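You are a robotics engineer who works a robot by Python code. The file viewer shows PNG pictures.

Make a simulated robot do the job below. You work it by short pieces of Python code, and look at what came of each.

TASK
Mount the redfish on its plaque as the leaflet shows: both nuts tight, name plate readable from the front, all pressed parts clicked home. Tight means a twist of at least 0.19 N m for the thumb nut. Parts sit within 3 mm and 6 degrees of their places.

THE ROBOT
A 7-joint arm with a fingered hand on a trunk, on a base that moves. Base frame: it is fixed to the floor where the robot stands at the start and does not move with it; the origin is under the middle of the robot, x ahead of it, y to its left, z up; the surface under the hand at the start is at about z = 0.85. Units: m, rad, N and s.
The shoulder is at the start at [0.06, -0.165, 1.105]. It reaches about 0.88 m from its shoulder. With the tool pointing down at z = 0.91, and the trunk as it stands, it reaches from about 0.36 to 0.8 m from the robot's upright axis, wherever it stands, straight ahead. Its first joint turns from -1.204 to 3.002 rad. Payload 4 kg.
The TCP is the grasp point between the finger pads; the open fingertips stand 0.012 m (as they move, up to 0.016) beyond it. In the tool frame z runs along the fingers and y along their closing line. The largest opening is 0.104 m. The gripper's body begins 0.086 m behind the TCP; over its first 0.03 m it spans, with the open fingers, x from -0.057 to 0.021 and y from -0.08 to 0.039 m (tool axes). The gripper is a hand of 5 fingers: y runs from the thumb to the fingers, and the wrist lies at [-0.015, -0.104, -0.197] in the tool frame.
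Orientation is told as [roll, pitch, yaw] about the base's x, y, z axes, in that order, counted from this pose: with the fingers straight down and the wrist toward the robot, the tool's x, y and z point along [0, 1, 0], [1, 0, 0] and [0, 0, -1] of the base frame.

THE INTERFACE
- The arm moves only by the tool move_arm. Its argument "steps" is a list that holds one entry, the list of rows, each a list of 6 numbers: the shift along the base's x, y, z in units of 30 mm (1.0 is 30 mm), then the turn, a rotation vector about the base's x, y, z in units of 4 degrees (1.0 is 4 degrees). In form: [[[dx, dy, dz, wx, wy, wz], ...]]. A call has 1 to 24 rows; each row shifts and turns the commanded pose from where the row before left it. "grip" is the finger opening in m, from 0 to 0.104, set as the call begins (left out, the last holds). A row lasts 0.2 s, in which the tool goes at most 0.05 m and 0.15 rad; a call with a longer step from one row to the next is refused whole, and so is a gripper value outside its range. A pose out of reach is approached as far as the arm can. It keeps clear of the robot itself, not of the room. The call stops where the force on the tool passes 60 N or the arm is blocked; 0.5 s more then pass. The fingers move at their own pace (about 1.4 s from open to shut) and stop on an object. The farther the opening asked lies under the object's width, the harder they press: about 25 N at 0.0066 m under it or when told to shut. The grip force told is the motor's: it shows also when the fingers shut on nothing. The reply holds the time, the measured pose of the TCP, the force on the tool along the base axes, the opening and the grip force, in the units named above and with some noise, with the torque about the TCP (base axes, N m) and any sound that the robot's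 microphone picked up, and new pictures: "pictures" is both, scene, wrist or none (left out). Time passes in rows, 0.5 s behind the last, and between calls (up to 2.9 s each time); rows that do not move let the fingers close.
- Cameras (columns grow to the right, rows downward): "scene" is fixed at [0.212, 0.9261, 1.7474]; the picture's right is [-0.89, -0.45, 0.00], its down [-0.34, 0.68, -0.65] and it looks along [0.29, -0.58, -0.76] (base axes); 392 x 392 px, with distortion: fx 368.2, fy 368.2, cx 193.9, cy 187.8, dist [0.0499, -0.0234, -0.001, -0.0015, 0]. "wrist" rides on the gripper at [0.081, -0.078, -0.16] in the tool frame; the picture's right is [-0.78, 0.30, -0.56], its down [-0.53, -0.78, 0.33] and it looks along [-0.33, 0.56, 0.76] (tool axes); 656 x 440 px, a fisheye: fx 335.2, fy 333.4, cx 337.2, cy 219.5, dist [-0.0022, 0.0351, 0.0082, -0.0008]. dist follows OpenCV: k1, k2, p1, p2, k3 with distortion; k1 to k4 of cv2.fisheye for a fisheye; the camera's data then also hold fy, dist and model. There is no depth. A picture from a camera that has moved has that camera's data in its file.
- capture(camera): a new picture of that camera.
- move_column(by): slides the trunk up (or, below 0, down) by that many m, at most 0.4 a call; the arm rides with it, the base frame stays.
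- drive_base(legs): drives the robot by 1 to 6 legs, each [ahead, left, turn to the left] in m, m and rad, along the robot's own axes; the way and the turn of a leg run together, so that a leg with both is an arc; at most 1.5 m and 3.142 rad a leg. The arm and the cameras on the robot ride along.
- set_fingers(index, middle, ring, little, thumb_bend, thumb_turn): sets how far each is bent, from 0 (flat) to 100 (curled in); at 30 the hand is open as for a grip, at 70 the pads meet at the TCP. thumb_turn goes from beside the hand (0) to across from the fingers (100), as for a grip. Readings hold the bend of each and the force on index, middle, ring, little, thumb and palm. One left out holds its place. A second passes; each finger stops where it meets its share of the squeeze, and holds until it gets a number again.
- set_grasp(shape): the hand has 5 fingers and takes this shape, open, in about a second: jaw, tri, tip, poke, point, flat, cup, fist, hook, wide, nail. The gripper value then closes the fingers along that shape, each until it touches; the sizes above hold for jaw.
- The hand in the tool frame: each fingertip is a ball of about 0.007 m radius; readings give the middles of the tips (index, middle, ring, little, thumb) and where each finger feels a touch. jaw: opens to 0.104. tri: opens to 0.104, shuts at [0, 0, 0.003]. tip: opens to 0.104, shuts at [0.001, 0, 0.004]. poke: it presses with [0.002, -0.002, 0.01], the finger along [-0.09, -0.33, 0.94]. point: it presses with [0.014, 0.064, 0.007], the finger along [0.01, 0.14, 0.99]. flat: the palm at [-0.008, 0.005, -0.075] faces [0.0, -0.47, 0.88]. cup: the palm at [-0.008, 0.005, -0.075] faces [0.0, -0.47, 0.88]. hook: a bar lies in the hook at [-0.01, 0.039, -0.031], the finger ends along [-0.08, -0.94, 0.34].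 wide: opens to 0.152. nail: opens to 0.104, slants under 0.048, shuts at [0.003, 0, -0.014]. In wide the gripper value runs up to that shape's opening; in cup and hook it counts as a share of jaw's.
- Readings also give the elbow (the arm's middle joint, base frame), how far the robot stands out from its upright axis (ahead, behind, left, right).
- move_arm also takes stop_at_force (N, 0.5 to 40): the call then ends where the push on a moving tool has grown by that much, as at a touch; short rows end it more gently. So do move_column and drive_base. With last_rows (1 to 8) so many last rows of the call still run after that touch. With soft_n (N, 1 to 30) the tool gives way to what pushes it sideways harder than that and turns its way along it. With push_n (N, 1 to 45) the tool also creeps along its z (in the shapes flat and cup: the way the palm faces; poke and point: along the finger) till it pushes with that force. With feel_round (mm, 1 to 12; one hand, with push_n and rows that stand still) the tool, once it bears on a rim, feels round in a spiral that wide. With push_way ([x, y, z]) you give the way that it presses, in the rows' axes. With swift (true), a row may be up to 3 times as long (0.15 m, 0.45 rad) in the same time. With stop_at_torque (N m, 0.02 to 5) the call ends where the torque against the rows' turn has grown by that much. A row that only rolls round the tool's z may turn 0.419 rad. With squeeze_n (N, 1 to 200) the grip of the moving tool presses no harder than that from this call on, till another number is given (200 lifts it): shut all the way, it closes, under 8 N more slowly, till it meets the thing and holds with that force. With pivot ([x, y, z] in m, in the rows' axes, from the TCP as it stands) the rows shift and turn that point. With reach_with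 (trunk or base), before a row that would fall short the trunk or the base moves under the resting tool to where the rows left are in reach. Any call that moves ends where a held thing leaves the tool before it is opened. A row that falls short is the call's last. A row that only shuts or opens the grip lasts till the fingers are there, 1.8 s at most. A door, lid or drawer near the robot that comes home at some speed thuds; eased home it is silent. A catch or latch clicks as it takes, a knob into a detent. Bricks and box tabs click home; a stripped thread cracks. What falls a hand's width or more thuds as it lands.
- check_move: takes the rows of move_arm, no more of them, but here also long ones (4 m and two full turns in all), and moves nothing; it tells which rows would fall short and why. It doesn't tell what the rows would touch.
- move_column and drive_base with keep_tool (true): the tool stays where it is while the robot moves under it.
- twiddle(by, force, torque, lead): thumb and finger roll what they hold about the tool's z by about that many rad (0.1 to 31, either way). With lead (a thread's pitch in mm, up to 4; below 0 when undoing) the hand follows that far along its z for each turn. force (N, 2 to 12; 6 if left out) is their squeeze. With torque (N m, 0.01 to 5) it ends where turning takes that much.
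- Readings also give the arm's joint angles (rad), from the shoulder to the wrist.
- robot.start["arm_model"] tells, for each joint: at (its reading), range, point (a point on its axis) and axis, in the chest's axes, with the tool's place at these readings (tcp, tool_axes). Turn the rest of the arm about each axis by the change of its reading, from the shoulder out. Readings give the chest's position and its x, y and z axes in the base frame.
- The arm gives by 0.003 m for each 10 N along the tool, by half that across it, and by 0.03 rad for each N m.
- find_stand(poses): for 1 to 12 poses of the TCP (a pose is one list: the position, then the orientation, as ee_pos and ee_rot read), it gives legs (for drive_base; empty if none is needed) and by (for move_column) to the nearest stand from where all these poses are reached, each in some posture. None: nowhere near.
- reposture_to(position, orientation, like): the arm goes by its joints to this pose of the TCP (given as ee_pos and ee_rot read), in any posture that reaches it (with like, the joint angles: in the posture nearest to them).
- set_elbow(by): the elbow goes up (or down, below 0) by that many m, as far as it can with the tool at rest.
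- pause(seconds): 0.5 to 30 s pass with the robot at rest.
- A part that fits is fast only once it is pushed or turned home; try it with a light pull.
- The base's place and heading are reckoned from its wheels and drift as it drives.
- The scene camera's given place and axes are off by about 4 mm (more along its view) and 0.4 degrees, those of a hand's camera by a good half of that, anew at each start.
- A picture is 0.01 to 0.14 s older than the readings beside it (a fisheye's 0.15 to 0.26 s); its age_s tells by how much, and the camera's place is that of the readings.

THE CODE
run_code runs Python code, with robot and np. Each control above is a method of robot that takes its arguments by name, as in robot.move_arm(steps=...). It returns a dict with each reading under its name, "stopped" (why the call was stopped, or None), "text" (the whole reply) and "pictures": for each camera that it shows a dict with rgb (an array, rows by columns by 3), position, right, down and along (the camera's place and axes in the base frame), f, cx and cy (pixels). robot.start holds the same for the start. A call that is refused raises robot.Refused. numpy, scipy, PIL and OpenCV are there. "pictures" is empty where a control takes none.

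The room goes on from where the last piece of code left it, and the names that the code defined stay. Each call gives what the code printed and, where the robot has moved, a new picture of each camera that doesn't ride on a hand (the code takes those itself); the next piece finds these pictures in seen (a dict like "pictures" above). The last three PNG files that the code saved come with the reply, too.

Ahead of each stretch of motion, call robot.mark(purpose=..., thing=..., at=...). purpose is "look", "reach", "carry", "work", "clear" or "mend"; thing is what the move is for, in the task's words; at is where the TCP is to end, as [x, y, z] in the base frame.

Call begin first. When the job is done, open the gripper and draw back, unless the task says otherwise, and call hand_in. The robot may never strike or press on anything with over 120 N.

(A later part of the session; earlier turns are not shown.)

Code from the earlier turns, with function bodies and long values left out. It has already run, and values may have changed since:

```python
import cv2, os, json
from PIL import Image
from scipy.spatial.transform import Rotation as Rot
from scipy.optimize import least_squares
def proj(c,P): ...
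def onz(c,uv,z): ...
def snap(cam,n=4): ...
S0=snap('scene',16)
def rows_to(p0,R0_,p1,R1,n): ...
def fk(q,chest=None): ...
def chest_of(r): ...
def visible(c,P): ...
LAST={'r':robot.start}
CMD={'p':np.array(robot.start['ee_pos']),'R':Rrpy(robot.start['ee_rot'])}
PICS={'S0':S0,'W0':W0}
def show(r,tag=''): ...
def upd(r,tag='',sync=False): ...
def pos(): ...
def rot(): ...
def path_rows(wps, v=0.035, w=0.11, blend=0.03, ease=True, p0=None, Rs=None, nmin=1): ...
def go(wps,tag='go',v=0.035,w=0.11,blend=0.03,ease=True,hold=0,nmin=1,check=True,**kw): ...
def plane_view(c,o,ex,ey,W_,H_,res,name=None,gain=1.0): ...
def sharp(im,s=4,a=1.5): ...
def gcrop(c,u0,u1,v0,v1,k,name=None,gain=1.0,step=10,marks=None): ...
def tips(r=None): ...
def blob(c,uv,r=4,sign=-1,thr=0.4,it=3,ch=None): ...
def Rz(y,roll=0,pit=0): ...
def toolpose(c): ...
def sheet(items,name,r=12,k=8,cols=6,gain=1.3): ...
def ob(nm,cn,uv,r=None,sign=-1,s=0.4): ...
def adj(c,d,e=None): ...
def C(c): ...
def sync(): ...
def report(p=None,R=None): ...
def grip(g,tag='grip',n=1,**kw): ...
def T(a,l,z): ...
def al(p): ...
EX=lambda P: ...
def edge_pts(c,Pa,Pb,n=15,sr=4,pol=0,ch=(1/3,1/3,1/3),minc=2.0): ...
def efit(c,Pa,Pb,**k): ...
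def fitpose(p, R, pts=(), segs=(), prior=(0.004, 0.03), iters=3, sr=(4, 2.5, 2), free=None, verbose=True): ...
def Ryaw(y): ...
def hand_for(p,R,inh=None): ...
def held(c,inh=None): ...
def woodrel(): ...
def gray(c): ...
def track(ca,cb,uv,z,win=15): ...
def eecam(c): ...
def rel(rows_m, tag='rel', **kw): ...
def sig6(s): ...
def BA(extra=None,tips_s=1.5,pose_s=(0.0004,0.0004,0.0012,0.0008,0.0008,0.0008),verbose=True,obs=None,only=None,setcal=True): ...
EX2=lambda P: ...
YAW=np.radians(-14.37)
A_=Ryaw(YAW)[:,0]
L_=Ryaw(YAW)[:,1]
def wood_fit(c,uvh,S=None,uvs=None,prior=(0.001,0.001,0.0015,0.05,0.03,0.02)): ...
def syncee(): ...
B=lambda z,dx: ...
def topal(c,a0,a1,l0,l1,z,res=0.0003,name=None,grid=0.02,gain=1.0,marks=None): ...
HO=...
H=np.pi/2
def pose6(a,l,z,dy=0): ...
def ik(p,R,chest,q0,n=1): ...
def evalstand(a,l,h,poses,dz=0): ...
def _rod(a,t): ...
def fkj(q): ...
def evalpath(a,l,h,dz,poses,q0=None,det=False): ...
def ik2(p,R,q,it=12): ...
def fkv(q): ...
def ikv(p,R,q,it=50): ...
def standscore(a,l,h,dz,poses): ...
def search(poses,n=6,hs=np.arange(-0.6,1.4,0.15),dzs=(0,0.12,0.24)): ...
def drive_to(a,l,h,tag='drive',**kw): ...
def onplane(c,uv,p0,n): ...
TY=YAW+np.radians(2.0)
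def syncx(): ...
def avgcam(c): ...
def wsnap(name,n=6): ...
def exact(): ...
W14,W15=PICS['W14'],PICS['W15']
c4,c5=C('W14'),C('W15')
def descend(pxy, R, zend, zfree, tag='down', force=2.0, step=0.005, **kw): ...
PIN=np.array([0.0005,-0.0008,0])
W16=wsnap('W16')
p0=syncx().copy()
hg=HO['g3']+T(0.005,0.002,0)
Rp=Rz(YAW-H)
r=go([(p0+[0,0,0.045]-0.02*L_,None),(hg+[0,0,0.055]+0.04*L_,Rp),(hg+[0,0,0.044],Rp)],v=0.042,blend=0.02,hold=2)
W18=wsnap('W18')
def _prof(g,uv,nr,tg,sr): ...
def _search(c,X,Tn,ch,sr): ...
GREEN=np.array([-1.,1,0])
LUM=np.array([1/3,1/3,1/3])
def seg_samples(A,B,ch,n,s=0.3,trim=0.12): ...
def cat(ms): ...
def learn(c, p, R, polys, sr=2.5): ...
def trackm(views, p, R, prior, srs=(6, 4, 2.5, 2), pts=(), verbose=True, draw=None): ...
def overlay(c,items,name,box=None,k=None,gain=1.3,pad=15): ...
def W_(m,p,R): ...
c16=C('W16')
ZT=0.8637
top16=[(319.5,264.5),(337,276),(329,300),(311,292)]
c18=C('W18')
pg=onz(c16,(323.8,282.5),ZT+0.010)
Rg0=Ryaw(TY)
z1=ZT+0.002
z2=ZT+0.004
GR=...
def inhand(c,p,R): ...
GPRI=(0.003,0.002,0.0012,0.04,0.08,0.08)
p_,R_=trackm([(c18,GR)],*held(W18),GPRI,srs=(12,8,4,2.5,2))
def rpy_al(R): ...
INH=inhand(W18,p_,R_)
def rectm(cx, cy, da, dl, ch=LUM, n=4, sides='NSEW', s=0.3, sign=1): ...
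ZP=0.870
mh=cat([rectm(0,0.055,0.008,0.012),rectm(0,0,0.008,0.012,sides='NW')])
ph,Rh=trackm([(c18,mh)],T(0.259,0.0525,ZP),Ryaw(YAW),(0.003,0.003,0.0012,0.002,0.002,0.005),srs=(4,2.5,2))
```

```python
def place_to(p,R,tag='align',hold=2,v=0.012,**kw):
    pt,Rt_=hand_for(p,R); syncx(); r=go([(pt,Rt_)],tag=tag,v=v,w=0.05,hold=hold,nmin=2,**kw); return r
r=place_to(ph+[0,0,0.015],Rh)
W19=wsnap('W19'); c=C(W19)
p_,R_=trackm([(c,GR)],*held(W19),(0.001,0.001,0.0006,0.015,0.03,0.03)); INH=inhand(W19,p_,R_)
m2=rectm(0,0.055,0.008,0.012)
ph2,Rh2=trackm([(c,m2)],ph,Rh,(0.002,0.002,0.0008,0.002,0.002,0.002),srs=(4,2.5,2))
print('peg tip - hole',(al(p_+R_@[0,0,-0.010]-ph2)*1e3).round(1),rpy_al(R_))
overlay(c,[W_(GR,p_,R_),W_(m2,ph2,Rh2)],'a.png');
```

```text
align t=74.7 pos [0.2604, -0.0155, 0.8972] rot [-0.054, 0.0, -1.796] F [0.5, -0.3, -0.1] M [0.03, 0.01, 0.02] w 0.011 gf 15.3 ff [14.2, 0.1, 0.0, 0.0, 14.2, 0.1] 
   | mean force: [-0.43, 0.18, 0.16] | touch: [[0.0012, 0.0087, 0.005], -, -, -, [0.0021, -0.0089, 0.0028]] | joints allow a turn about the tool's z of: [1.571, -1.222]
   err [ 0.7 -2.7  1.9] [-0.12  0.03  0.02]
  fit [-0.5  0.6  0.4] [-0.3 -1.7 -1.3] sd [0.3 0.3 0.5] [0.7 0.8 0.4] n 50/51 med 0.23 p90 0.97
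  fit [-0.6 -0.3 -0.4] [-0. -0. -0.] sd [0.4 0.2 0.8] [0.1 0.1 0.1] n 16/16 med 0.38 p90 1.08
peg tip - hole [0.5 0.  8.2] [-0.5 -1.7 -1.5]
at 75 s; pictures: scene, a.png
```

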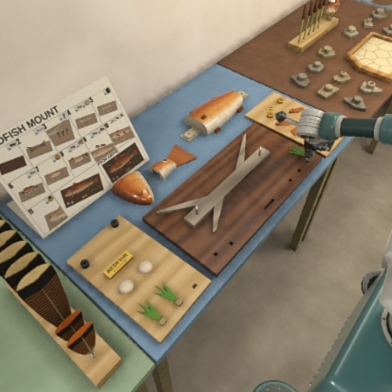

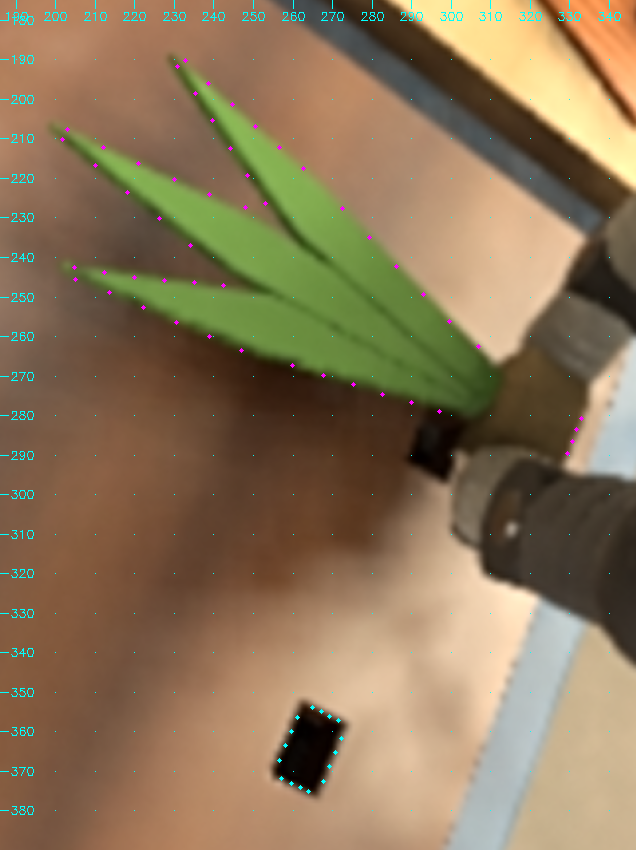

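```python
def insert(p,R,zfree,zend,force=6,tag='insert',step=0.003,**kw):
    pt,Rt_=hand_for(p,R); syncx(); return descend(pt,Rt_,pt[2]+zend,pt[2]+zfree,tag=tag,force=force,step=step,**kw)
robot.mark(purpose='work',thing='grass tuft',at=[float(x) for x in hand_for(ph2,Rh2)[0]])
r=insert(ph2,Rh2,0.013,-0.005,force=10,step=0.002)
W20=wsnap('W20'); c=C(W20)
p_,R_=trackm([(c,GR)],*held(W20),(0.002,0.001,0.002,0.03,0.1,0.05))
ph3,Rh3=trackm([(c,m2)],ph2,Rh,(0.002,0.002,0.0008,0.002,0.002,0.002),srs=(4,2.5,2))
print('origin - hole',(al(p_-ph3)*1e3).round(1),rpy_al(R_))
overlay(c,[W_(GR,p_,R_),W_(m2,ph3,Rh3)],'a.png');
```

```text
insert t=76.8 pos [0.2609, -0.0163, 0.8892] rot [-0.088, 0.011, -1.772] F [-1.8, 1.0, 2.4] M [-0.01, -0.01, -0.02] w 0.0115 gf 14.8 ff [14.8, 0.0, 0.1, 0.1, 14.9, 0.1] STOP:stopped in row 8: the force on the tool changed by as much as was asked; the commanded pose now lies on the row's line, as far along as the tool got
   | touch: [[0.0014, 0.0089, 0.0045], -, -, -, [0.0008, -0.0083, 0.0035]] | joints allow a turn about the tool's z of: [1.571, -1.047] | stopped in row 8: the force on the tool changed by as much as was asked; the commanded pose now lies on the row's line, as far along as the tool got
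  fit [-0.8  1.4  2.7] [-0.9  4.2  4.9] sd [0.4 0.4 0.7] [1.2 1.  0.4] n 51/51 med 0.12 p90 0.58
  fit [-0.5 -0.6 -0.4] [-0. -0.  0.] sd [0.4 0.1 0.8] [0.1 0.1 0.1] n 16/16 med 0.27 p90 1.31
origin - hole [ 1.1  0.4 12.8] [-0.6  4.5  4.9]
at 77 s; pictures: scene, a.png
```

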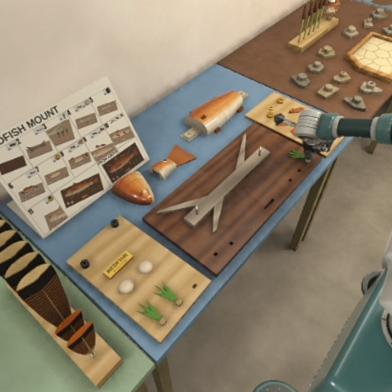

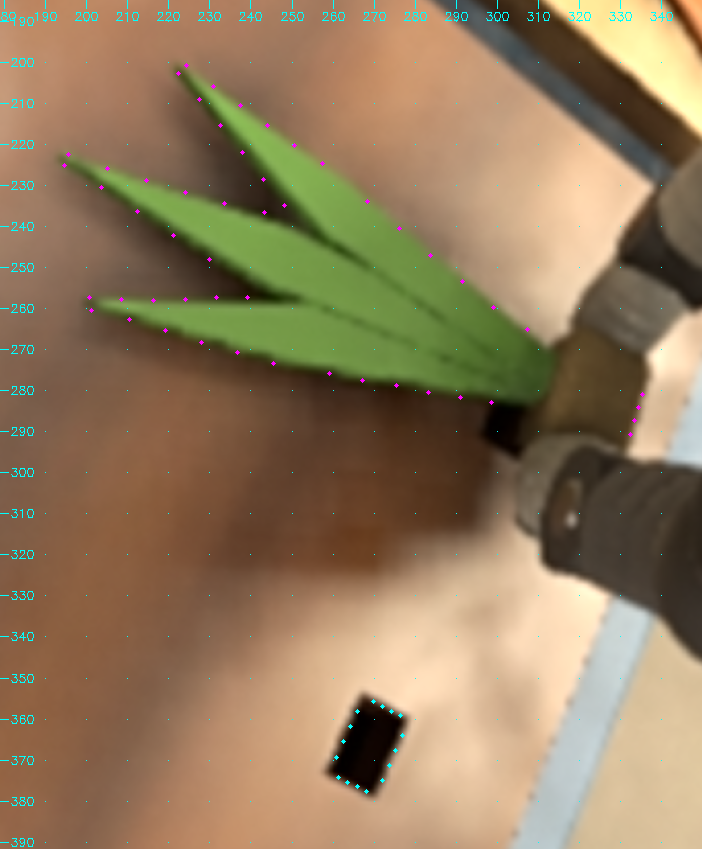

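```python
INH=inhand(W20,p_,R_)
pt,Rt_=hand_for(ph3+[0,0,0.0125],Rh); syncx(); d=pt-CMD['p']; w=Rot.from_matrix(Rt_@CMD['R'].T).as_rotvec(); print(al(d)*1e3,np.degrees(w))
d[2]=0
r=rel([np.r_[d,w]/4]*4+[(0,0,0)]*4,tag='ease',push_n=5,push_way=[0,0,-1])
def grass_state(name,prior=(0.002,0.001,0.002,0.03,0.1,0.08),mh_=None,draw='a.png'):
    global INH,ph3
    w_=wsnap(name); c=C(w_)
    p_,R_=trackm([(c,GR)],*held(w_),prior,srs=(12,8,4,2.5,2)); INH=inhand(w_,p_,R_)
    ph3,Rh3=trackm([(c,mh_ or m2)],ph3,Rh,(0.002,0.002,0.0008,0.002,0.002,0.002),srs=(5,2.5,2))
    print('origin - hole',(al(p_-ph3)*1e3).round(1),'tip',(al(p_+R_@[0,0,-0.012]-ph3)*1e3).round(1),rpy_al(R_))
    if draw: overlay(c,[W_(GR,p_,R_),W_(mh_ or m2,ph3,Rh3)],draw)
    return p_,R_
m2=rectm(0,0.055,0.0087,0.0127)
p_,R_=grass_state('W21')
```

```text
[-1.9309 -0.3082 -0.5338] [-0.335  -4.4832 -5.0208]
ease t=78.6 pos [0.2587, -0.0165, 0.8897] rot [-0.01, 0.027, -1.857] F [-0.1, 0.7, 4.7] M [-0.02, 0.04, 0.02] w 0.0119 gf 14.7 ff [15.3, 0.1, 0.0, 0.1, 15.3, 0.0] 
   | mean force: [-0.27, -0.09, 4.69] | touch: [[0.001, 0.009, 0.0034], -, -, -, [0.0017, -0.0091, 0.0034]] | joints allow a turn about the tool's z of: [1.571, -1.222]
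  fit [ 0.9 -0.1  0.4] [-0.2 -1.3 -1.7] sd [0.4 0.4 0.8] [1.2 1.1 0.5] n 51/51 med 0.19 p90 0.67
  fit [-0.3 -0.4 -0. ] [ 0. -0.  0.] sd [0.4 0.1 0.8] [0.1 0.1 0.1] n 10/16 med 0.12 p90 1.79
origin - hole [ 1.   0.7 13.6] tip [1.3 0.7 1.6] [-0.1 -1.2 -1.7]
at 79 s; pictures: scene, a.png
```

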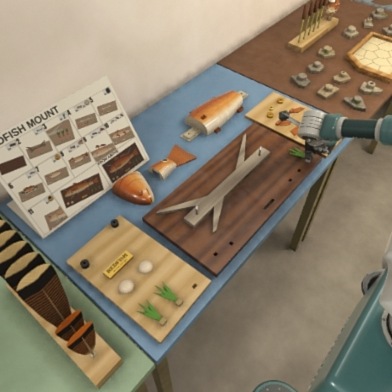

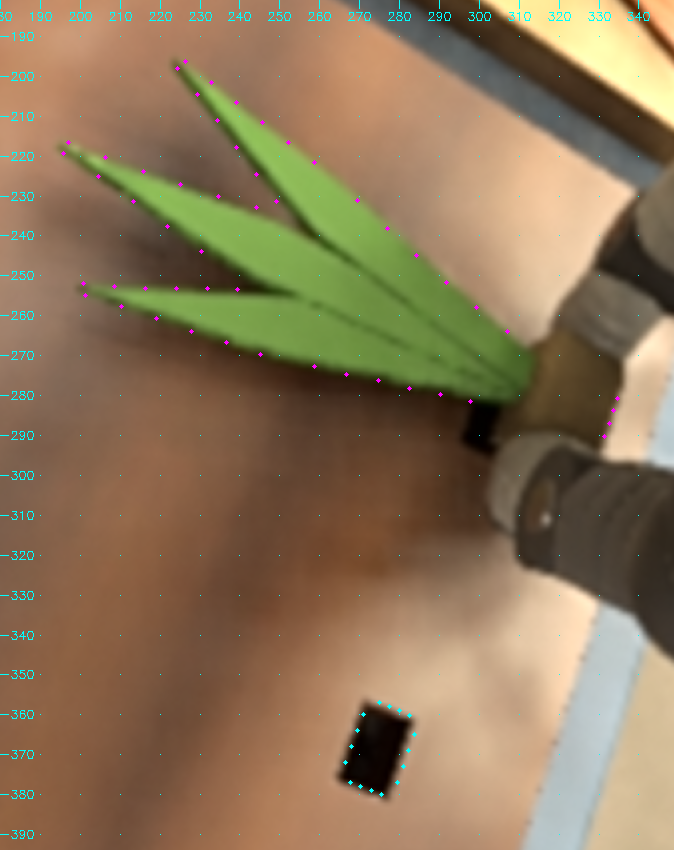

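```python
S7=PICS['S7']=snap('scene',12); cs=C('S7')
th=onz(cs,blob(S7,(193.5,285.5),3.5),ZT-0.002); print(al(th),al(onz(C('S0'),(193.9,283.8),ZT+0.01-0.002)))
im1=np.hstack([gcrop(S7,180,208,272,298,20,step=5),gcrop(S0,180,208,272,298,20,step=5)]); Image.fromarray(im1).save('b.png')
c=C('W21'); w21=wsnap('W21',24); c=C(w21)
hole=rectm(0,0,0.0087,0.0127,n=6)
im=np.hstack([overlay(c,[W_(hole,ph3,Rh),W_(rectm(0,0,0.008,0.012,n=6),p_+R_@[0,0,-0.012],R_)],None,box=(285,325,265,305),k=16,gain=3.5),gcrop(w21,285,325,265,305,16,gain=3.5)]); Image.fromarray(im).save('a.png')
```

```text
[0.2534 0.6297 0.8617] [0.2541 0.6295 0.8717]
at 79 s; pictures: b.png, a.png
```

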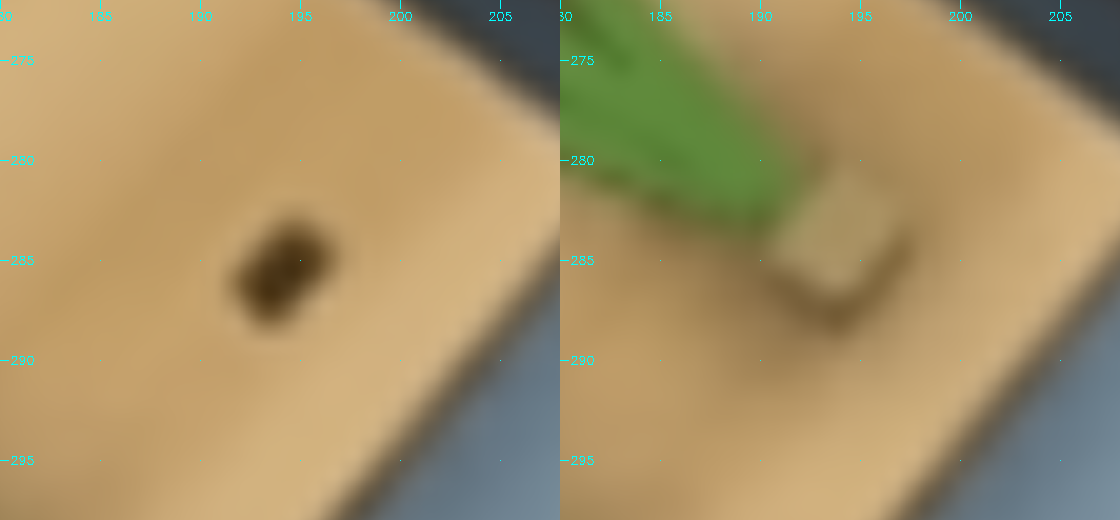

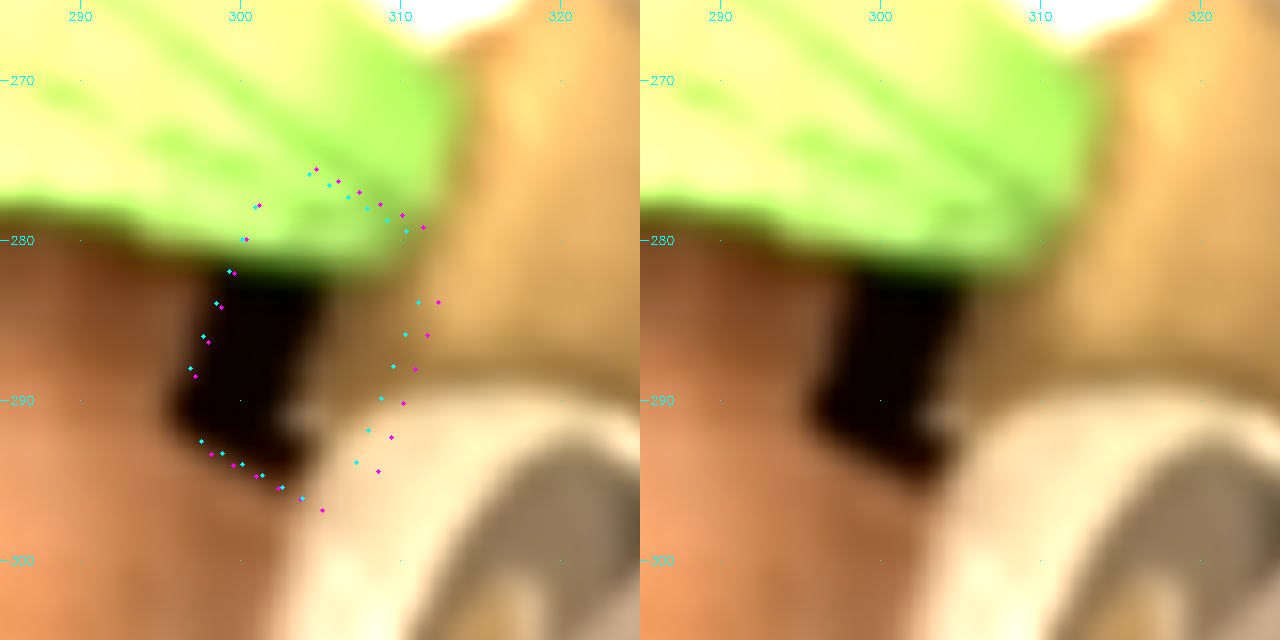

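```python
r=rel([(0,0,0)]*2,tag='feel',push_n=14,feel_round=2.5,push_way=[0,0,-1])
p_,R_=grass_state('W22')
```

```text
feel t=87.4 pos [0.2634, -0.0156, 0.8827] rot [0.003, 0.008, -1.863] F [-0.8, 2.8, 4.3] M [0.06, -0.04, 0.03] w 0.0115 gf 14.3 ff [13.9, 0.1, 0.0, 0.1, 18.4, 0.1] STOP:stopped in row 2: it sank and bears again, or is held from two sides; the commanded pose is now the measured one
   | mean force: [-0.22, 0.4, 5.43] | touch: [[0.0012, 0.0092, 0.0038], -, -, -, [0.0, -0.0096, 0.0042]] | joints allow a turn about the tool's z of: [1.571, -1.222] | the tool went since the first touch: [0.0042, -0.0001, -0.0068] | stopped in row 2: it sank and bears again, or is held from two sides; the commanded pose is now the measured one
  fit [-0.5  0.4  0.5] [-0.5 -0.2  1.9] sd [0.4 0.4 0.7] [1.2 1.  0.4] n 51/51 med 0.17 p90 0.51
  fit [ 0.   0.8 -0. ] [ 0. -0.  0.] sd [0.4 0.1 0.8] [0.1 0.1 0.1] n 9/16 med 0.07 p90 0.54
origin - hole [4.7 1.9 7.2] tip [ 5.1  1.6 -4.8] [-1.6 -2.2 -0.2]
at 87 s; pictures: scene, a.png
```

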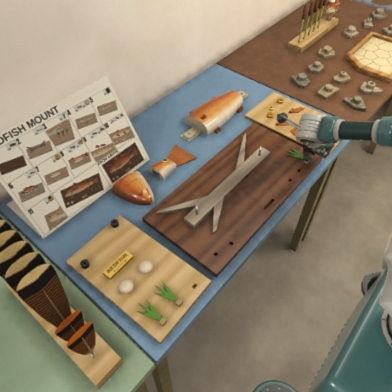

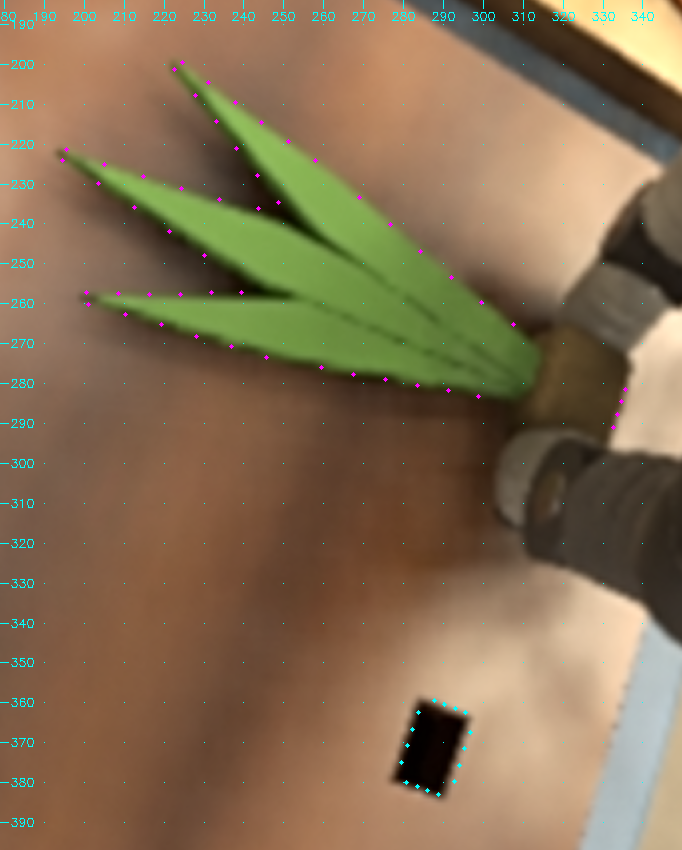

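```python
r=rel([(0,0,-0.002)]*5,tag='press',stop_at_force=20); print(r['text'])
w22=wsnap('W23'); gcrop(w22,180,380,180,390,4.5,'a.png',gain=1.5);
```

```text
press t=89.3 pos [0.2629, -0.0154, 0.8816] rot [0.003, 0.007, -1.865] F [-1.5, 2.9, 5.4] M [0.06, 0.0, 0.01] w 0.0115 gf 15.1 ff [14.8, 0.0, 0.0, 0.0, 19.5, 0.0] STOP:stopped in row 5: the force on the tool changed by as much as was asked; the commanded pose now lies on the row's line, as far along as the tool got
   | touch: [[0.0013, 0.0089, 0.0048], -, -, -, [0.0004, -0.0108, 0.0054]] | joints allow a turn about the tool's z of: [1.571, -1.222] | stopped in row 5: the force on the tool changed by as much as was asked; the commanded pose now lies on the row's line, as far along as the tool got
t: 89.3
ee_pos: [0.2629, -0.0154, 0.8816]
ee_rot: [0.003, 0.007, -1.865]
ft_force: [-1.5, 2.9, 5.4]
moment: [0.06, 0.0, 0.01]
gripper_width: 0.0115
finger_force: 15.1
shape: tip
bend: [66.0, 100.0, 100.0, 100.0, 66.0, 100.0]
finger forces: [14.8, 0.0, 0.0, 0.0, 19.5, 0.0]
fingertips: [[0.0011, 0.0123, 0.0034], [-0.008, -0.0017, -0.0593], [-0.0248, -0.0038, -0.0654], [-0.0372, -0.0051, -0.0701], [-0.0008, -0.0145, 0.0032]]
touch: [[0.0013, 0.0089, 0.0048], -, -, -, [0.0004, -0.0108, 0.0054]]
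joint angles: [1.651, 1.442, -2.093, 1.489, -2.196, 1.271, -1.229]
elbow: [0.0004, 0.1704, 1.2196]
joints allow a turn about the tool's z of: [1.571, -1.222]
trunk travel left (down, up): [-0.717, 0.193]
robot x, y, heading: [0.0009, 0.6841, -0.242]
stands out: [0.46, 0.24, 0.24, 0.661]
chest position: [-0.0006, 0.6804, 1.222]
chest axes: [[0.9715, -0.237, -0.0004], [0.237, 0.9715, 0.0032], [-0.0004, -0.0032, 1.0]]
stopped in row 5: the force on the tool changed by as much as was asked; the commanded pose now lies on the row's line, as far along as the tool got
at 89 s; pictures: scene, a.png
```

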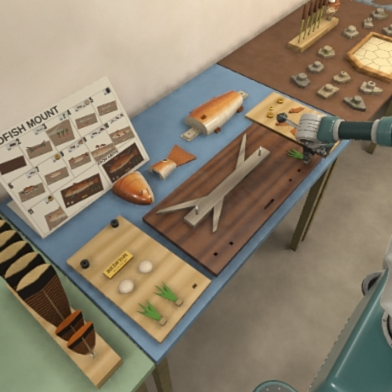

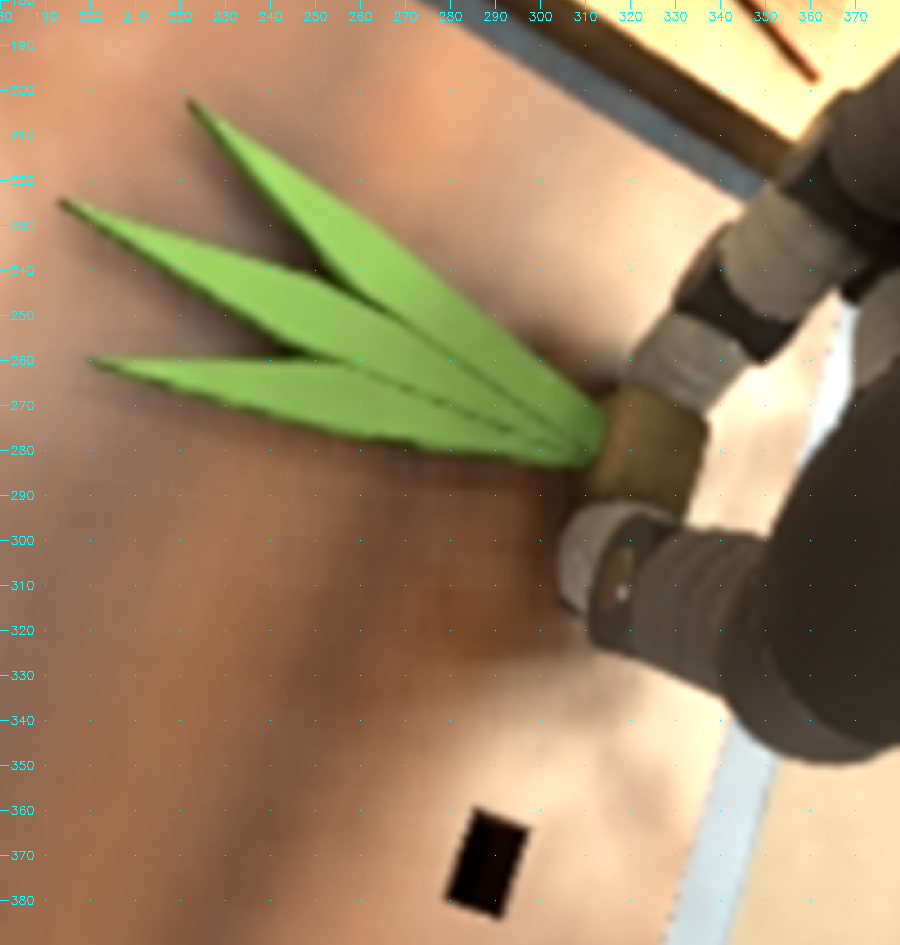

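```python
r=grip(0.026,tag='open'); print(r['fingertips'])
w24=wsnap('W24'); c=C(w24)
ph3,_=trackm([(c,m2)],ph3,Rh,(0.002,0.002,0.0008,0.002,0.002,0.002),srs=(5,2.5,2)); print(al(ph3))
gcrop(w24,180,380,180,390,4.5,'a.png',gain=1.5);
gcrop(w24,295,350,255,312,16,'b.png',gain=2.2,step=5,marks=proj(c,[ph3+[0,0,z]+a*A_+l*L_ for z in (0,0.01) for a in (-0.007,0.007) for l in (-0.009,0.009)]));
```

```text
open t=91.7 pos [0.2625, -0.0153, 0.8819] rot [0.004, 0.003, -1.863] F [-0.1, 0.5, 0.8] M [-0.03, 0.0, -0.01] w 0.0249 gf 0.1 ff [0.1, 0.0, 0.0, 0.0, 0.3, 0.1] 
   | mean force: [-0.18, 0.43, 0.14] | joints allow a turn about the tool's z of: [1.571, -1.222]
[[0.0, 0.0197, 0.0039], [-0.0077, -0.0038, -0.0512], [-0.0253, -0.0068, -0.0566], [-0.0368, -0.0082, -0.0649], [-0.0001, -0.0212, 0.0024]]
  fit [ 0.7 -1.2 -0. ] [-0. -0. -0.] sd [0.4 0.1 0.8] [0.1 0.1 0.1] n 8/16 med 0.06 p90 0.18
[0.2577 0.0505 0.8684]
at 92 s; pictures: scene, a.png, b.png
```

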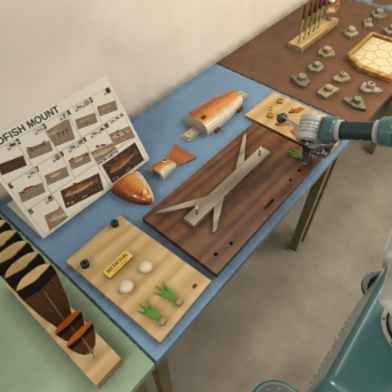

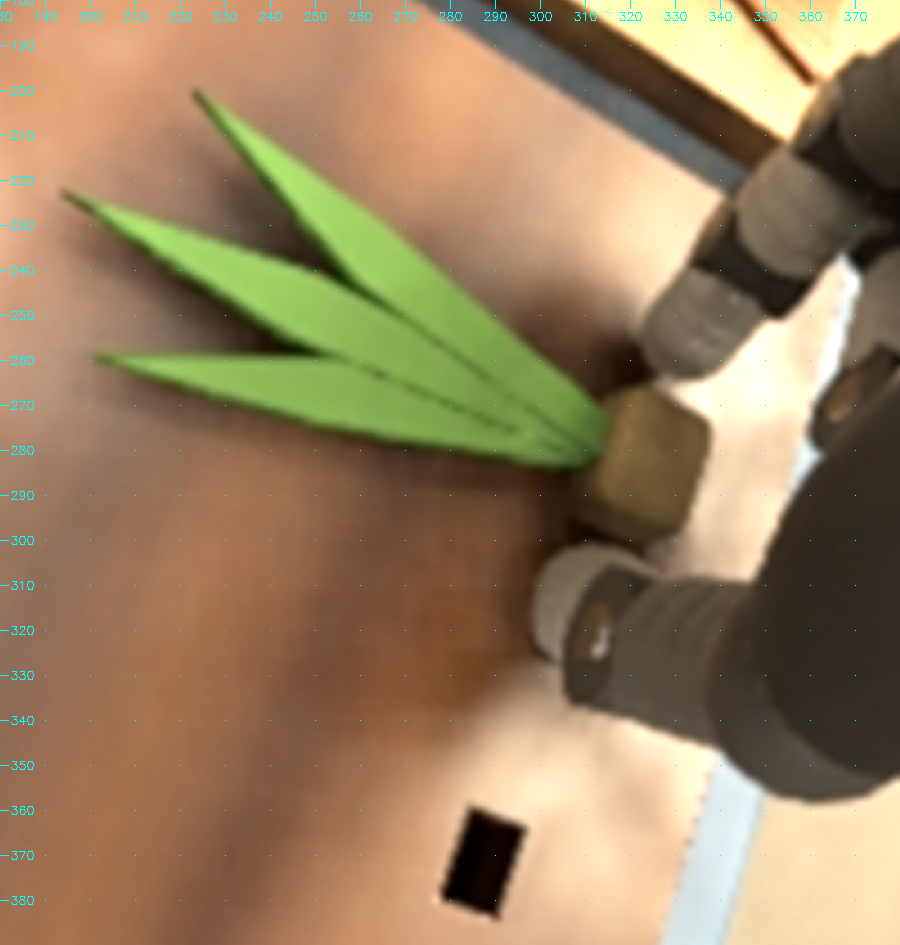

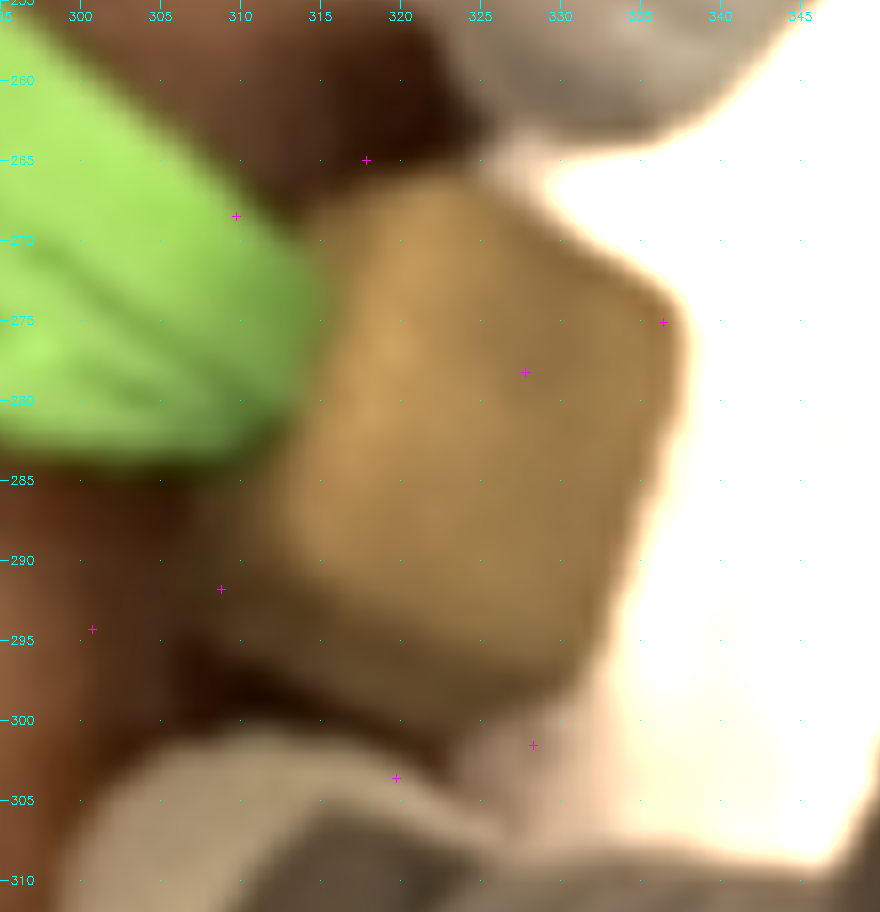

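```python
bt=onz(c,(325.3,282.3),0.8825); print(al(bt))
def press_with_index(bt,R=None,force=25,depth=0.012,clear=0.005,tag='press',lift=True):
    R=CMD['R'] if R is None else R; f=np.array(LAST['r']['fingertips'][0]); off=np.array([f[0]+0.001,f[1]+0.0012,0.0118]); t=bt-R@off
    p0=syncx().copy(); zc=t[2]+clear
    wp=([(np.r_[p0[:2],max(zc-0.002,p0[2])],None)] if lift else [])+[(np.r_[t[:2],zc],R)]
    go(wp,tag='over',v=0.014,blend=0.003,nmin=3)
    n=int(round((clear+depth)/0.002)); return rel([(0,0,-0.002)]*n,tag=tag,stop_at_force=force)
r=press_with_index(bt,force=22)
w=wsnap('W25'); gcrop(w,180,400,170,400,4,'a.png',gain=1.5);
```

```text
[0.2585 0.0511 0.8825]
over t=93.1 pos [0.2679, 0.0041, 0.8964] rot [0.005, 0.0, -1.864] F [0.3, -3.3, 1.7] M [-0.06, 0.02, 0.06] w 0.0268 gf 0.0 ff [4.8, 0.0, 0.1, 0.0, 0.1, 0.0] 
   | touch: [[-0.0039, 0.026, 0.0107], -, -, -, -] | joints allow a turn about the tool's z of: [1.745, -1.222]
   err [-0.3 -1.5 -3.1] [-0.46  0.02 -0.01]
press t=95.5 pos [0.2668, -0.0042, 0.892] rot [0.007, -0.027, -1.874] F [-4.6, -7.8, 2.8] M [-0.18, 0.07, 0.01] w 0.0232 gf 0.0 ff [11.7, 0.1, 0.0, 0.1, 0.1, 0.0] STOP:stopped in row 8: the force on the tool changed by as much as was asked; the commanded pose now lies on the row's line, as far along as the tool got
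   | touch: [[-0.0037, 0.0185, 0.011], -, -, -, -] | joints allow a turn about the tool's z of: [1.745, -1.222] | heard: snap | stopped in row 8: the force on the tool changed by as much as was asked; the commanded pose now lies on the row's line, as far along as the tool got
at 95 s; pictures: scene, a.png
```

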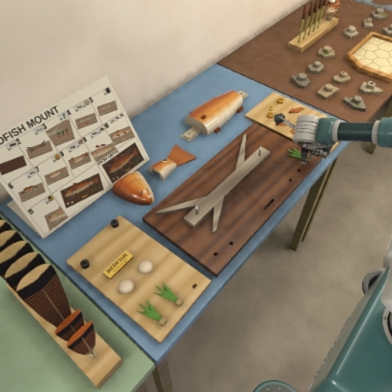

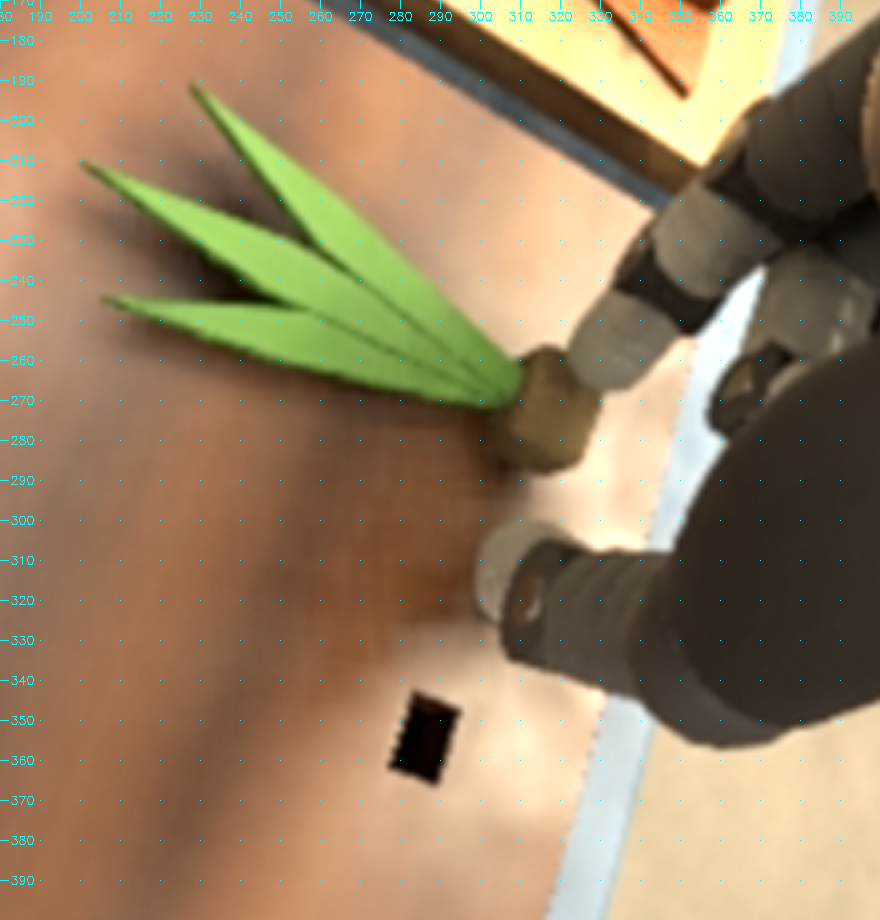

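```python
c=C('W25'); print(al(onz(c,blob(PICS['W25'],(286,354),15,thr=0.6),0.870)),al(onz(C('W24'),blob(PICS['W24'],(287,371),16,thr=0.6),0.870)),al(onz(c18,blob(W18,(268.5,367),15,thr=0.6),0.870)))
print(LAST['r']['robot x, y, heading'],LAST['r']['chest position'],LAST['r']['fingertips'],LAST['r']['joint angles'])
S8=PICS['S8']=snap('scene',8); cs=C('S8')
def plaque_check(S):
    cs=C(S); o=[]
    for k,uv in dict(g1=(289.8,179.8),s2=(230.8,243),s1=(215.2,253.7)).items(): o.append((al(onz(cs,blob(S,uv,3.2),0.870)-HO[k])*1e3).round(1)[:2])
    print('plaque shift',o)
plaque_check(S8)
gcrop(PICS['W25'],270,350,240,312,12,'a.png',gain=2.2,step=5);
```

```text
[0.259  0.1082 0.87  ] [0.2578 0.1058 0.87  ] [0.259  0.1074 0.87  ]
[0.0009, 0.6842, -0.242] [-0.0019, 0.6776, 1.2223] [[-0.0004, 0.0186, 0.0038], [-0.0088, -0.0042, -0.0472], [-0.0247, -0.0065, -0.0557], [-0.0362, -0.0085, -0.062], [-0.0001, -0.0212, 0.0024]] [1.651, 1.456, -2.059, 1.566, -2.246, 1.351, -1.178]
plaque shift [array([-0.6, -0.5]), array([ 0.1, -0. ]), array([-0. , -0.2])]
at 95 s; pictures: a.png
```

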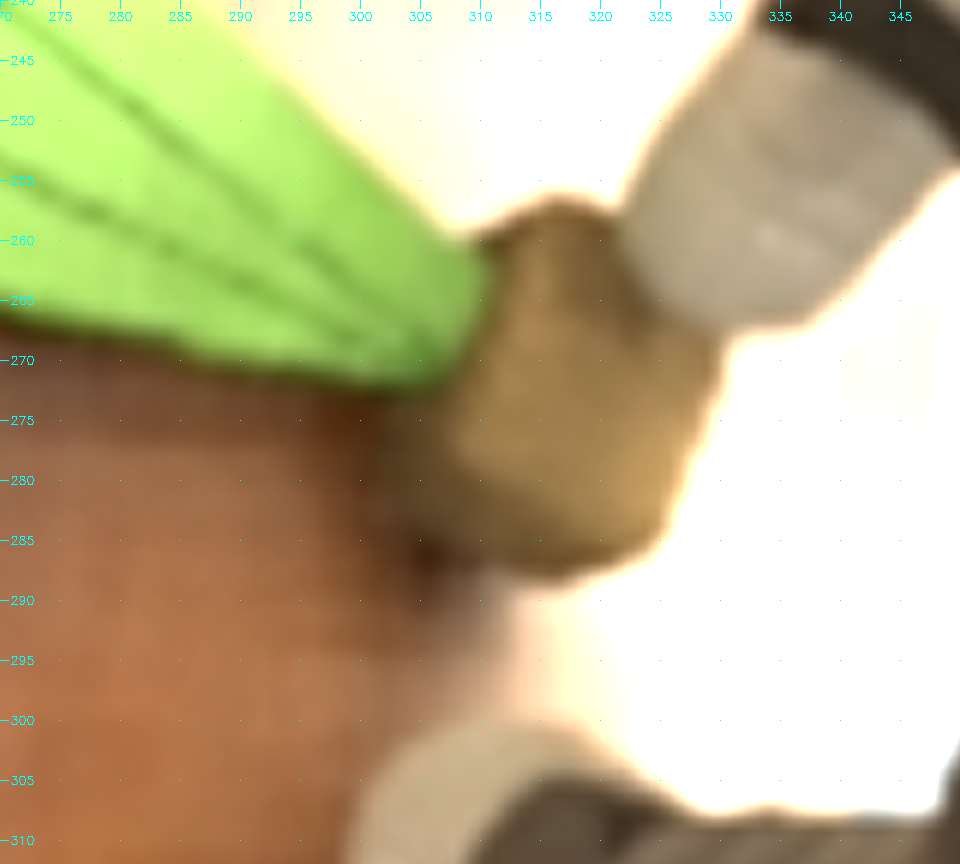

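```python
r=rel([(0,0,0.004),np.r_[-0.008*L_[:2],0.003],-0.010*L_,-0.003*L_,(0,0,0)],tag='off',grip=0.029)
syncx(); Rp=Rz(YAW-H); t=T(0.2588,0.0522,0.882)-Rp@PIN
r=descend(t,Rp,0.8835,0.894,force=2,step=0.004)
r=grip(0.0,squeeze_n=10,n=3)
r=rel([(0,0,0.001)]*4,tag='pull',stop_at_force=4)
w=wsnap('W26'); gcrop(w,180,400,170,400,4,'a.png',gain=1.5);
```

```text
off t=97.7 pos [0.2643, -0.0227, 0.9001] rot [0.008, -0.019, -1.867] F [1.1, -0.5, 0.2] M [0.0, 0.01, 0.05] w 0.0277 gf 0.0 ff [0.0, 0.0, 0.0, 0.1, 0.0, 0.0] 
   | joints allow a turn about the tool's z of: [1.571, -1.222]
down t=99.1 pos [0.2617, -0.015, 0.8833] rot [-0.005, -0.003, -1.818] F [-0.3, 0.4, 1.5] M [-0.01, 0.02, -0.01] w 0.0277 gf 0.0 ff [0.6, 0.0, 0.1, 0.0, 0.0, 0.0] 
   | touch: [[0.0027, 0.0231, 0.0114], -, -, -, -] | joints allow a turn about the tool's z of: [1.571, -1.047]
grip t=101.0 pos [0.2617, -0.0152, 0.8833] rot [-0.003, -0.005, -1.818] F [0.1, -1.0, 0.2] M [-0.01, 0.01, 0.02] w 0.0131 gf 10.2 ff [11.2, 0.0, 0.0, 0.0, 8.9, 0.1] 
   | mean force: [-0.4, -0.59, 0.31] | touch: [[0.0026, 0.0087, 0.0055], -, -, -, [0.0003, -0.0103, 0.0032]] | joints allow a turn about the tool's z of: [1.571, -1.047]
pull t=102.3 pos [0.2616, -0.0149, 0.8835] rot [-0.003, -0.005, -1.818] F [0.0, -2.0, -1.3] M [-0.03, 0.03, -0.03] w 0.0128 gf 10.6 ff [10.4, 0.1, 0.0, 0.1, 8.6, 0.1] STOP:stopped in row 4: the force on the tool changed by as much as was asked; the commanded pose now lies on the row's line, as far along as the tool got
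   | touch: [[0.0007, 0.0079, 0.0051], -, -, -, [-0.0003, -0.0102, 0.0032]] | joints allow a turn about the tool's z of: [1.571, -1.047] | stopped in row 4: the force on the tool changed by as much as was asked; the commanded pose now lies on the row's line, as far along as the tool got
at 102 s; pictures: scene, a.png
```

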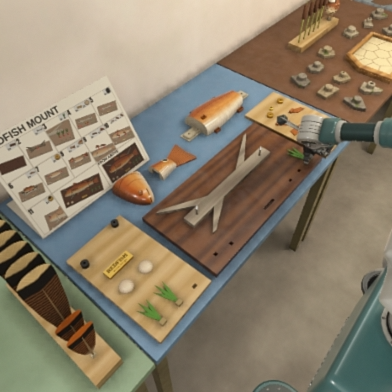

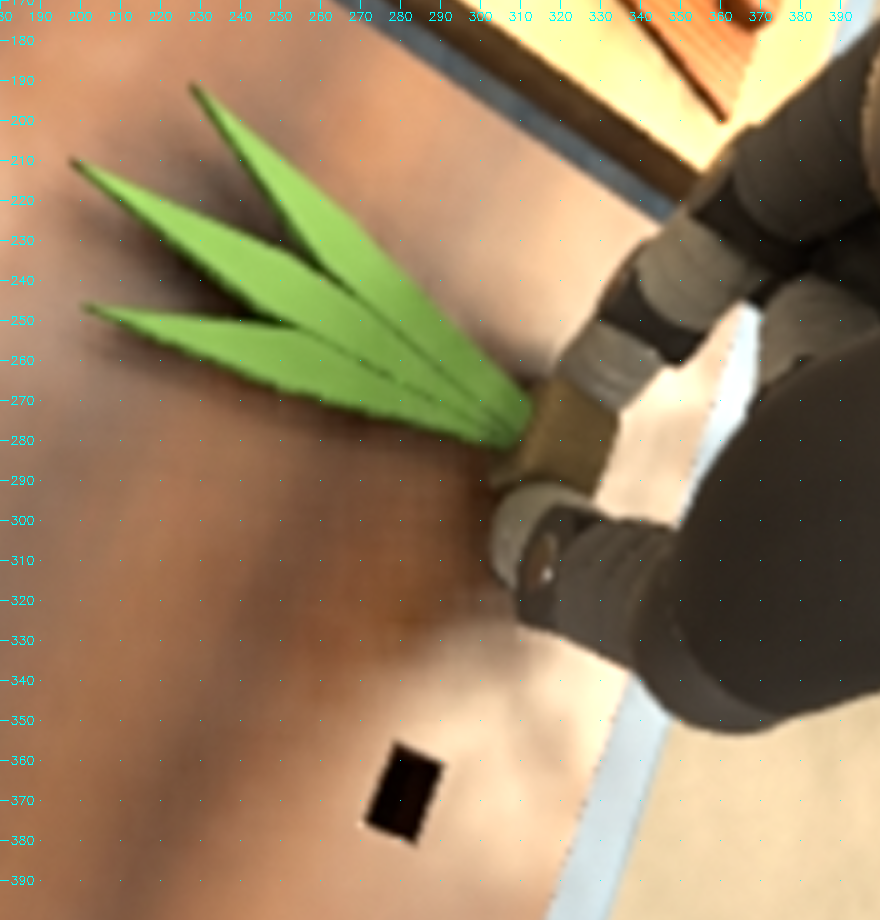

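```python
def _search(c,X,Tn,ch,sr):
    g=c['rgb'].astype(np.float32)
    uv=proj(c,X); tg=proj(c,X+1e-4*Tn)-uv; tg/=np.linalg.norm(tg,axis=1)[:,None]; nr=np.c_[-tg[:,1],tg[:,0]]
    s,dv=_prof(g,uv,nr,tg,sr); m=np.where(np.abs(ch).sum(1)[:,None]==0,np.linalg.norm(dv,axis=2)/1.7,(dv*ch[:,None]).sum(2))
    k=m.argmax(1); mm=m[np.arange(len(k)),k]; h,w=c['rgb'].shape[:2]
    ok=(k>1)&(k<len(s)-2)&(mm>1.5)&(uv[:,0]>2)&(uv[:,0]<w-3)&(uv[:,1]>2)&(uv[:,1]<h-3)
    return uv+s[k][:,None]*nr,nr,ok,dv[np.arange(len(k)),k]
GR=learn(c16,pg,Rg0,[([(313,272,z2),(266,229,z2),(224.5,198,z1),(256,240,z2)],GREEN,6),([(253,241,z2),(194,218.5,z1),(250,255,z2)],GREEN,6),([(248,257,z2),(199,254.5,z1),(255,272.5,z2),(305,284,z2)],GREEN,6),([(335.5,281,ZT+0.010),(331.3,293,ZT+0.010)],LUM,4,0.4)])
INH0=inhand(W16,pg,Rg0); m2=rectm(0,0.055,0.0084,0.0124); ZP=0.871
for nm in ('W18','W19','W20','W21','W22','W24','W25','W26'):
    w_=PICS[nm]; c=C(w_); print(nm)
    h_,_=trackm([(c,m2)],T(0.259,0.0525,ZP),Ryaw(YAW),(0.003,0.003,0.0002,0.002,0.002,0.002),srs=(6,2.5,2),verbose=False)
    if nm in ('W24','W25','W26'): p_,R_=trackm([(c,GR)],h_,Ryaw(YAW),(0.003,0.003,0.0002,0.005,0.005,0.03),srs=(12,8,4,2.5,2))
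    else: p_,R_=trackm([(c,GR)],*held(w_,INH0),(0.003,0.002,0.0003,0.02,0.08,0.08),srs=(14,8,4,2.5,2))
    print('   origin-hole',(al(p_-h_)*1e3).round(1),rpy_al(R_),al(h_))
```

```text
W18
  fit [ 3.1 -1.6  0.1] [ 0.3 -2.  -1.5] sd [0.3 0.2 0.3] [0.9 1.  0.5] n 51/51 med 0.18 p90 0.41
   origin-hole [ 4.2 -0.5 26.5] [-0.  -2.5 -1.9] [0.2594 0.0526 0.871 ]
W19
  fit [ 2.2 -1.2  0.1] [-0.4 -2.  -3.5] sd [0.3 0.2 0.3] [0.9 1.1 0.5] n 51/51 med 0.20 p90 0.33
   origin-hole [-2.3 -1.3 14.4] [-0.7  0.8 -2.3] [0.2591 0.0522 0.871 ]
W20
  fit [ 0.1 -1.   0.2] [-0.4  0.8  2. ] sd [0.3 0.2 0.3] [0.9 1.  0.4] n 51/51 med 0.20 p90 0.30
   origin-hole [-3.2 -2.3  6.2] [0.3 5.6 4.8] [0.259  0.0516 0.871 ]
W21
  fit [ 0.8 -1.3  0.1] [-0.6 -0.3  0.4] sd [0.3 0.2 0.3] [0.9 1.  0.4] n 51/51 med 0.12 p90 0.42
   origin-hole [-3.4 -2.3  6.3] [ 0.8  0.  -1.8] [0.2588 0.0516 0.871 ]
W22
  fit [ 0.1 -0.8  0.2] [-0.6 -0.9  2.1] sd [0.3 0.2 0.3] [0.9 0.9 0.4] n 51/51 med 0.18 p90 0.42
   origin-hole [-0.1 -1.1 -0.6] [-0.1 -1.3 -0.4] [0.259  0.0524 0.871 ]
W24
  fit [-0.6 -1.   0.1] [-0.2 -0.2 -0.7] sd [0.2 0.2 0.2] [0.3 0.3 0.2] n 51/51 med 0.28 p90 0.52
   origin-hole [-0.6 -1.   0.1] [-0.2 -0.2 -0.7] [0.2583 0.0513 0.871 ]
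W25
  fit [-1.6  0.2  0.1] [-0.2 -0.2 -3.7] sd [0.2 0.2 0.2] [0.3 0.3 0.3] n 47/51 med 0.37 p90 0.79
   origin-hole [-1.6  0.2  0.1] [-0.2 -0.2 -3.7] [0.2597 0.053  0.871 ]
W26
  fit [-0.8 -0.1  0.1] [-0.2 -0.2 -3.4] sd [0.2 0.2 0.2] [0.3 0.3 0.2] n 50/51 med 0.35 p90 0.77
   origin-hole [-0.8 -0.1  0.1] [-0.2 -0.2 -3.4] [0.2589 0.0521 0.871 ]
at 102 s; pictures: none, as the robot has not moved
```

```python
robot.mark(purpose='clear',thing='grass tuft',at=[0.262,-0.015,0.915])
r=grip(0.031,tag='open')
b2=onz(c5,(266,365),ZT+0.010); Rg_=Rz(TY-H); t=b2-Rg_@PIN
robot.mark(purpose='reach',thing='grass tuft',at=[float(t[0]),float(t[1]),0.876])
p0=syncx().copy()
r=go([(p0+[0,0,0.03],None),(p0+[0,0,0.042]+0.04*L_,None),(np.r_[t[:2],0.922]-0.04*L_,Rg_),(np.r_[t[:2],0.905],Rg_)],v=0.044,blend=0.02,hold=2); report()
w=wsnap('W27'); c=C(w)
def find_grass(c,guess):
    p_,R_=trackm([(c,GR)],np.r_[guess[:2],ZT],Rg0,(0.004,0.004,0.0003,0.003,0.003,0.02),srs=(10,6,3,2)); print(al(p_),rpy_al(R_)); return p_,R_
p_,R_=find_grass(c,b2); overlay(c,[W_(GR,p_,R_),p_+[0,0,0.01]],'a.png',pad=60);
```

```text
open t=104.0 pos [0.261, -0.0162, 0.8823] rot [-0.003, -0.003, -1.818] F [-0.4, -0.3, -1.0] M [0.02, 0.03, 0.02] w 0.0286 gf 0.0 ff [0.1, 0.0, 0.0, 0.0, 0.1, 0.1] 
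   | mean force: [0.12, 0.07, -0.6] | joints allow a turn about the tool's z of: [1.571, -1.047]
go t=109.0 pos [0.4174, 0.6075, 0.9041] rot [-0.003, 0.002, -1.784] F [0.3, -0.2, 0.1] M [-0.02, -0.02, -0.02] w 0.0286 gf 0.0 ff [0.0, 0.0, 0.1, 0.0, 0.0, 0.0] 
   | mean force: [0.04, 0.34, -0.33] | joints allow a turn about the tool's z of: [3.142, -2.793]
   err [ 0.7 -0.1 -0.9] [0.15 0.14 0.15]
   exact [0.4169 0.6079 0.9051] err [0.3 0.3 0.1] [ 0.24 -0.03  0.1 ]
  fit [ 1.8 -1.9 -0. ] [ 0.  -0.  -0.6] sd [0.2 0.2 0.3] [0.2 0.2 0.2] n 51/51 med 0.11 p90 0.30
[0.2552 0.691  0.8637] [ 0.  -0.   1.4]
at 109 s; pictures: scene, a.png
```

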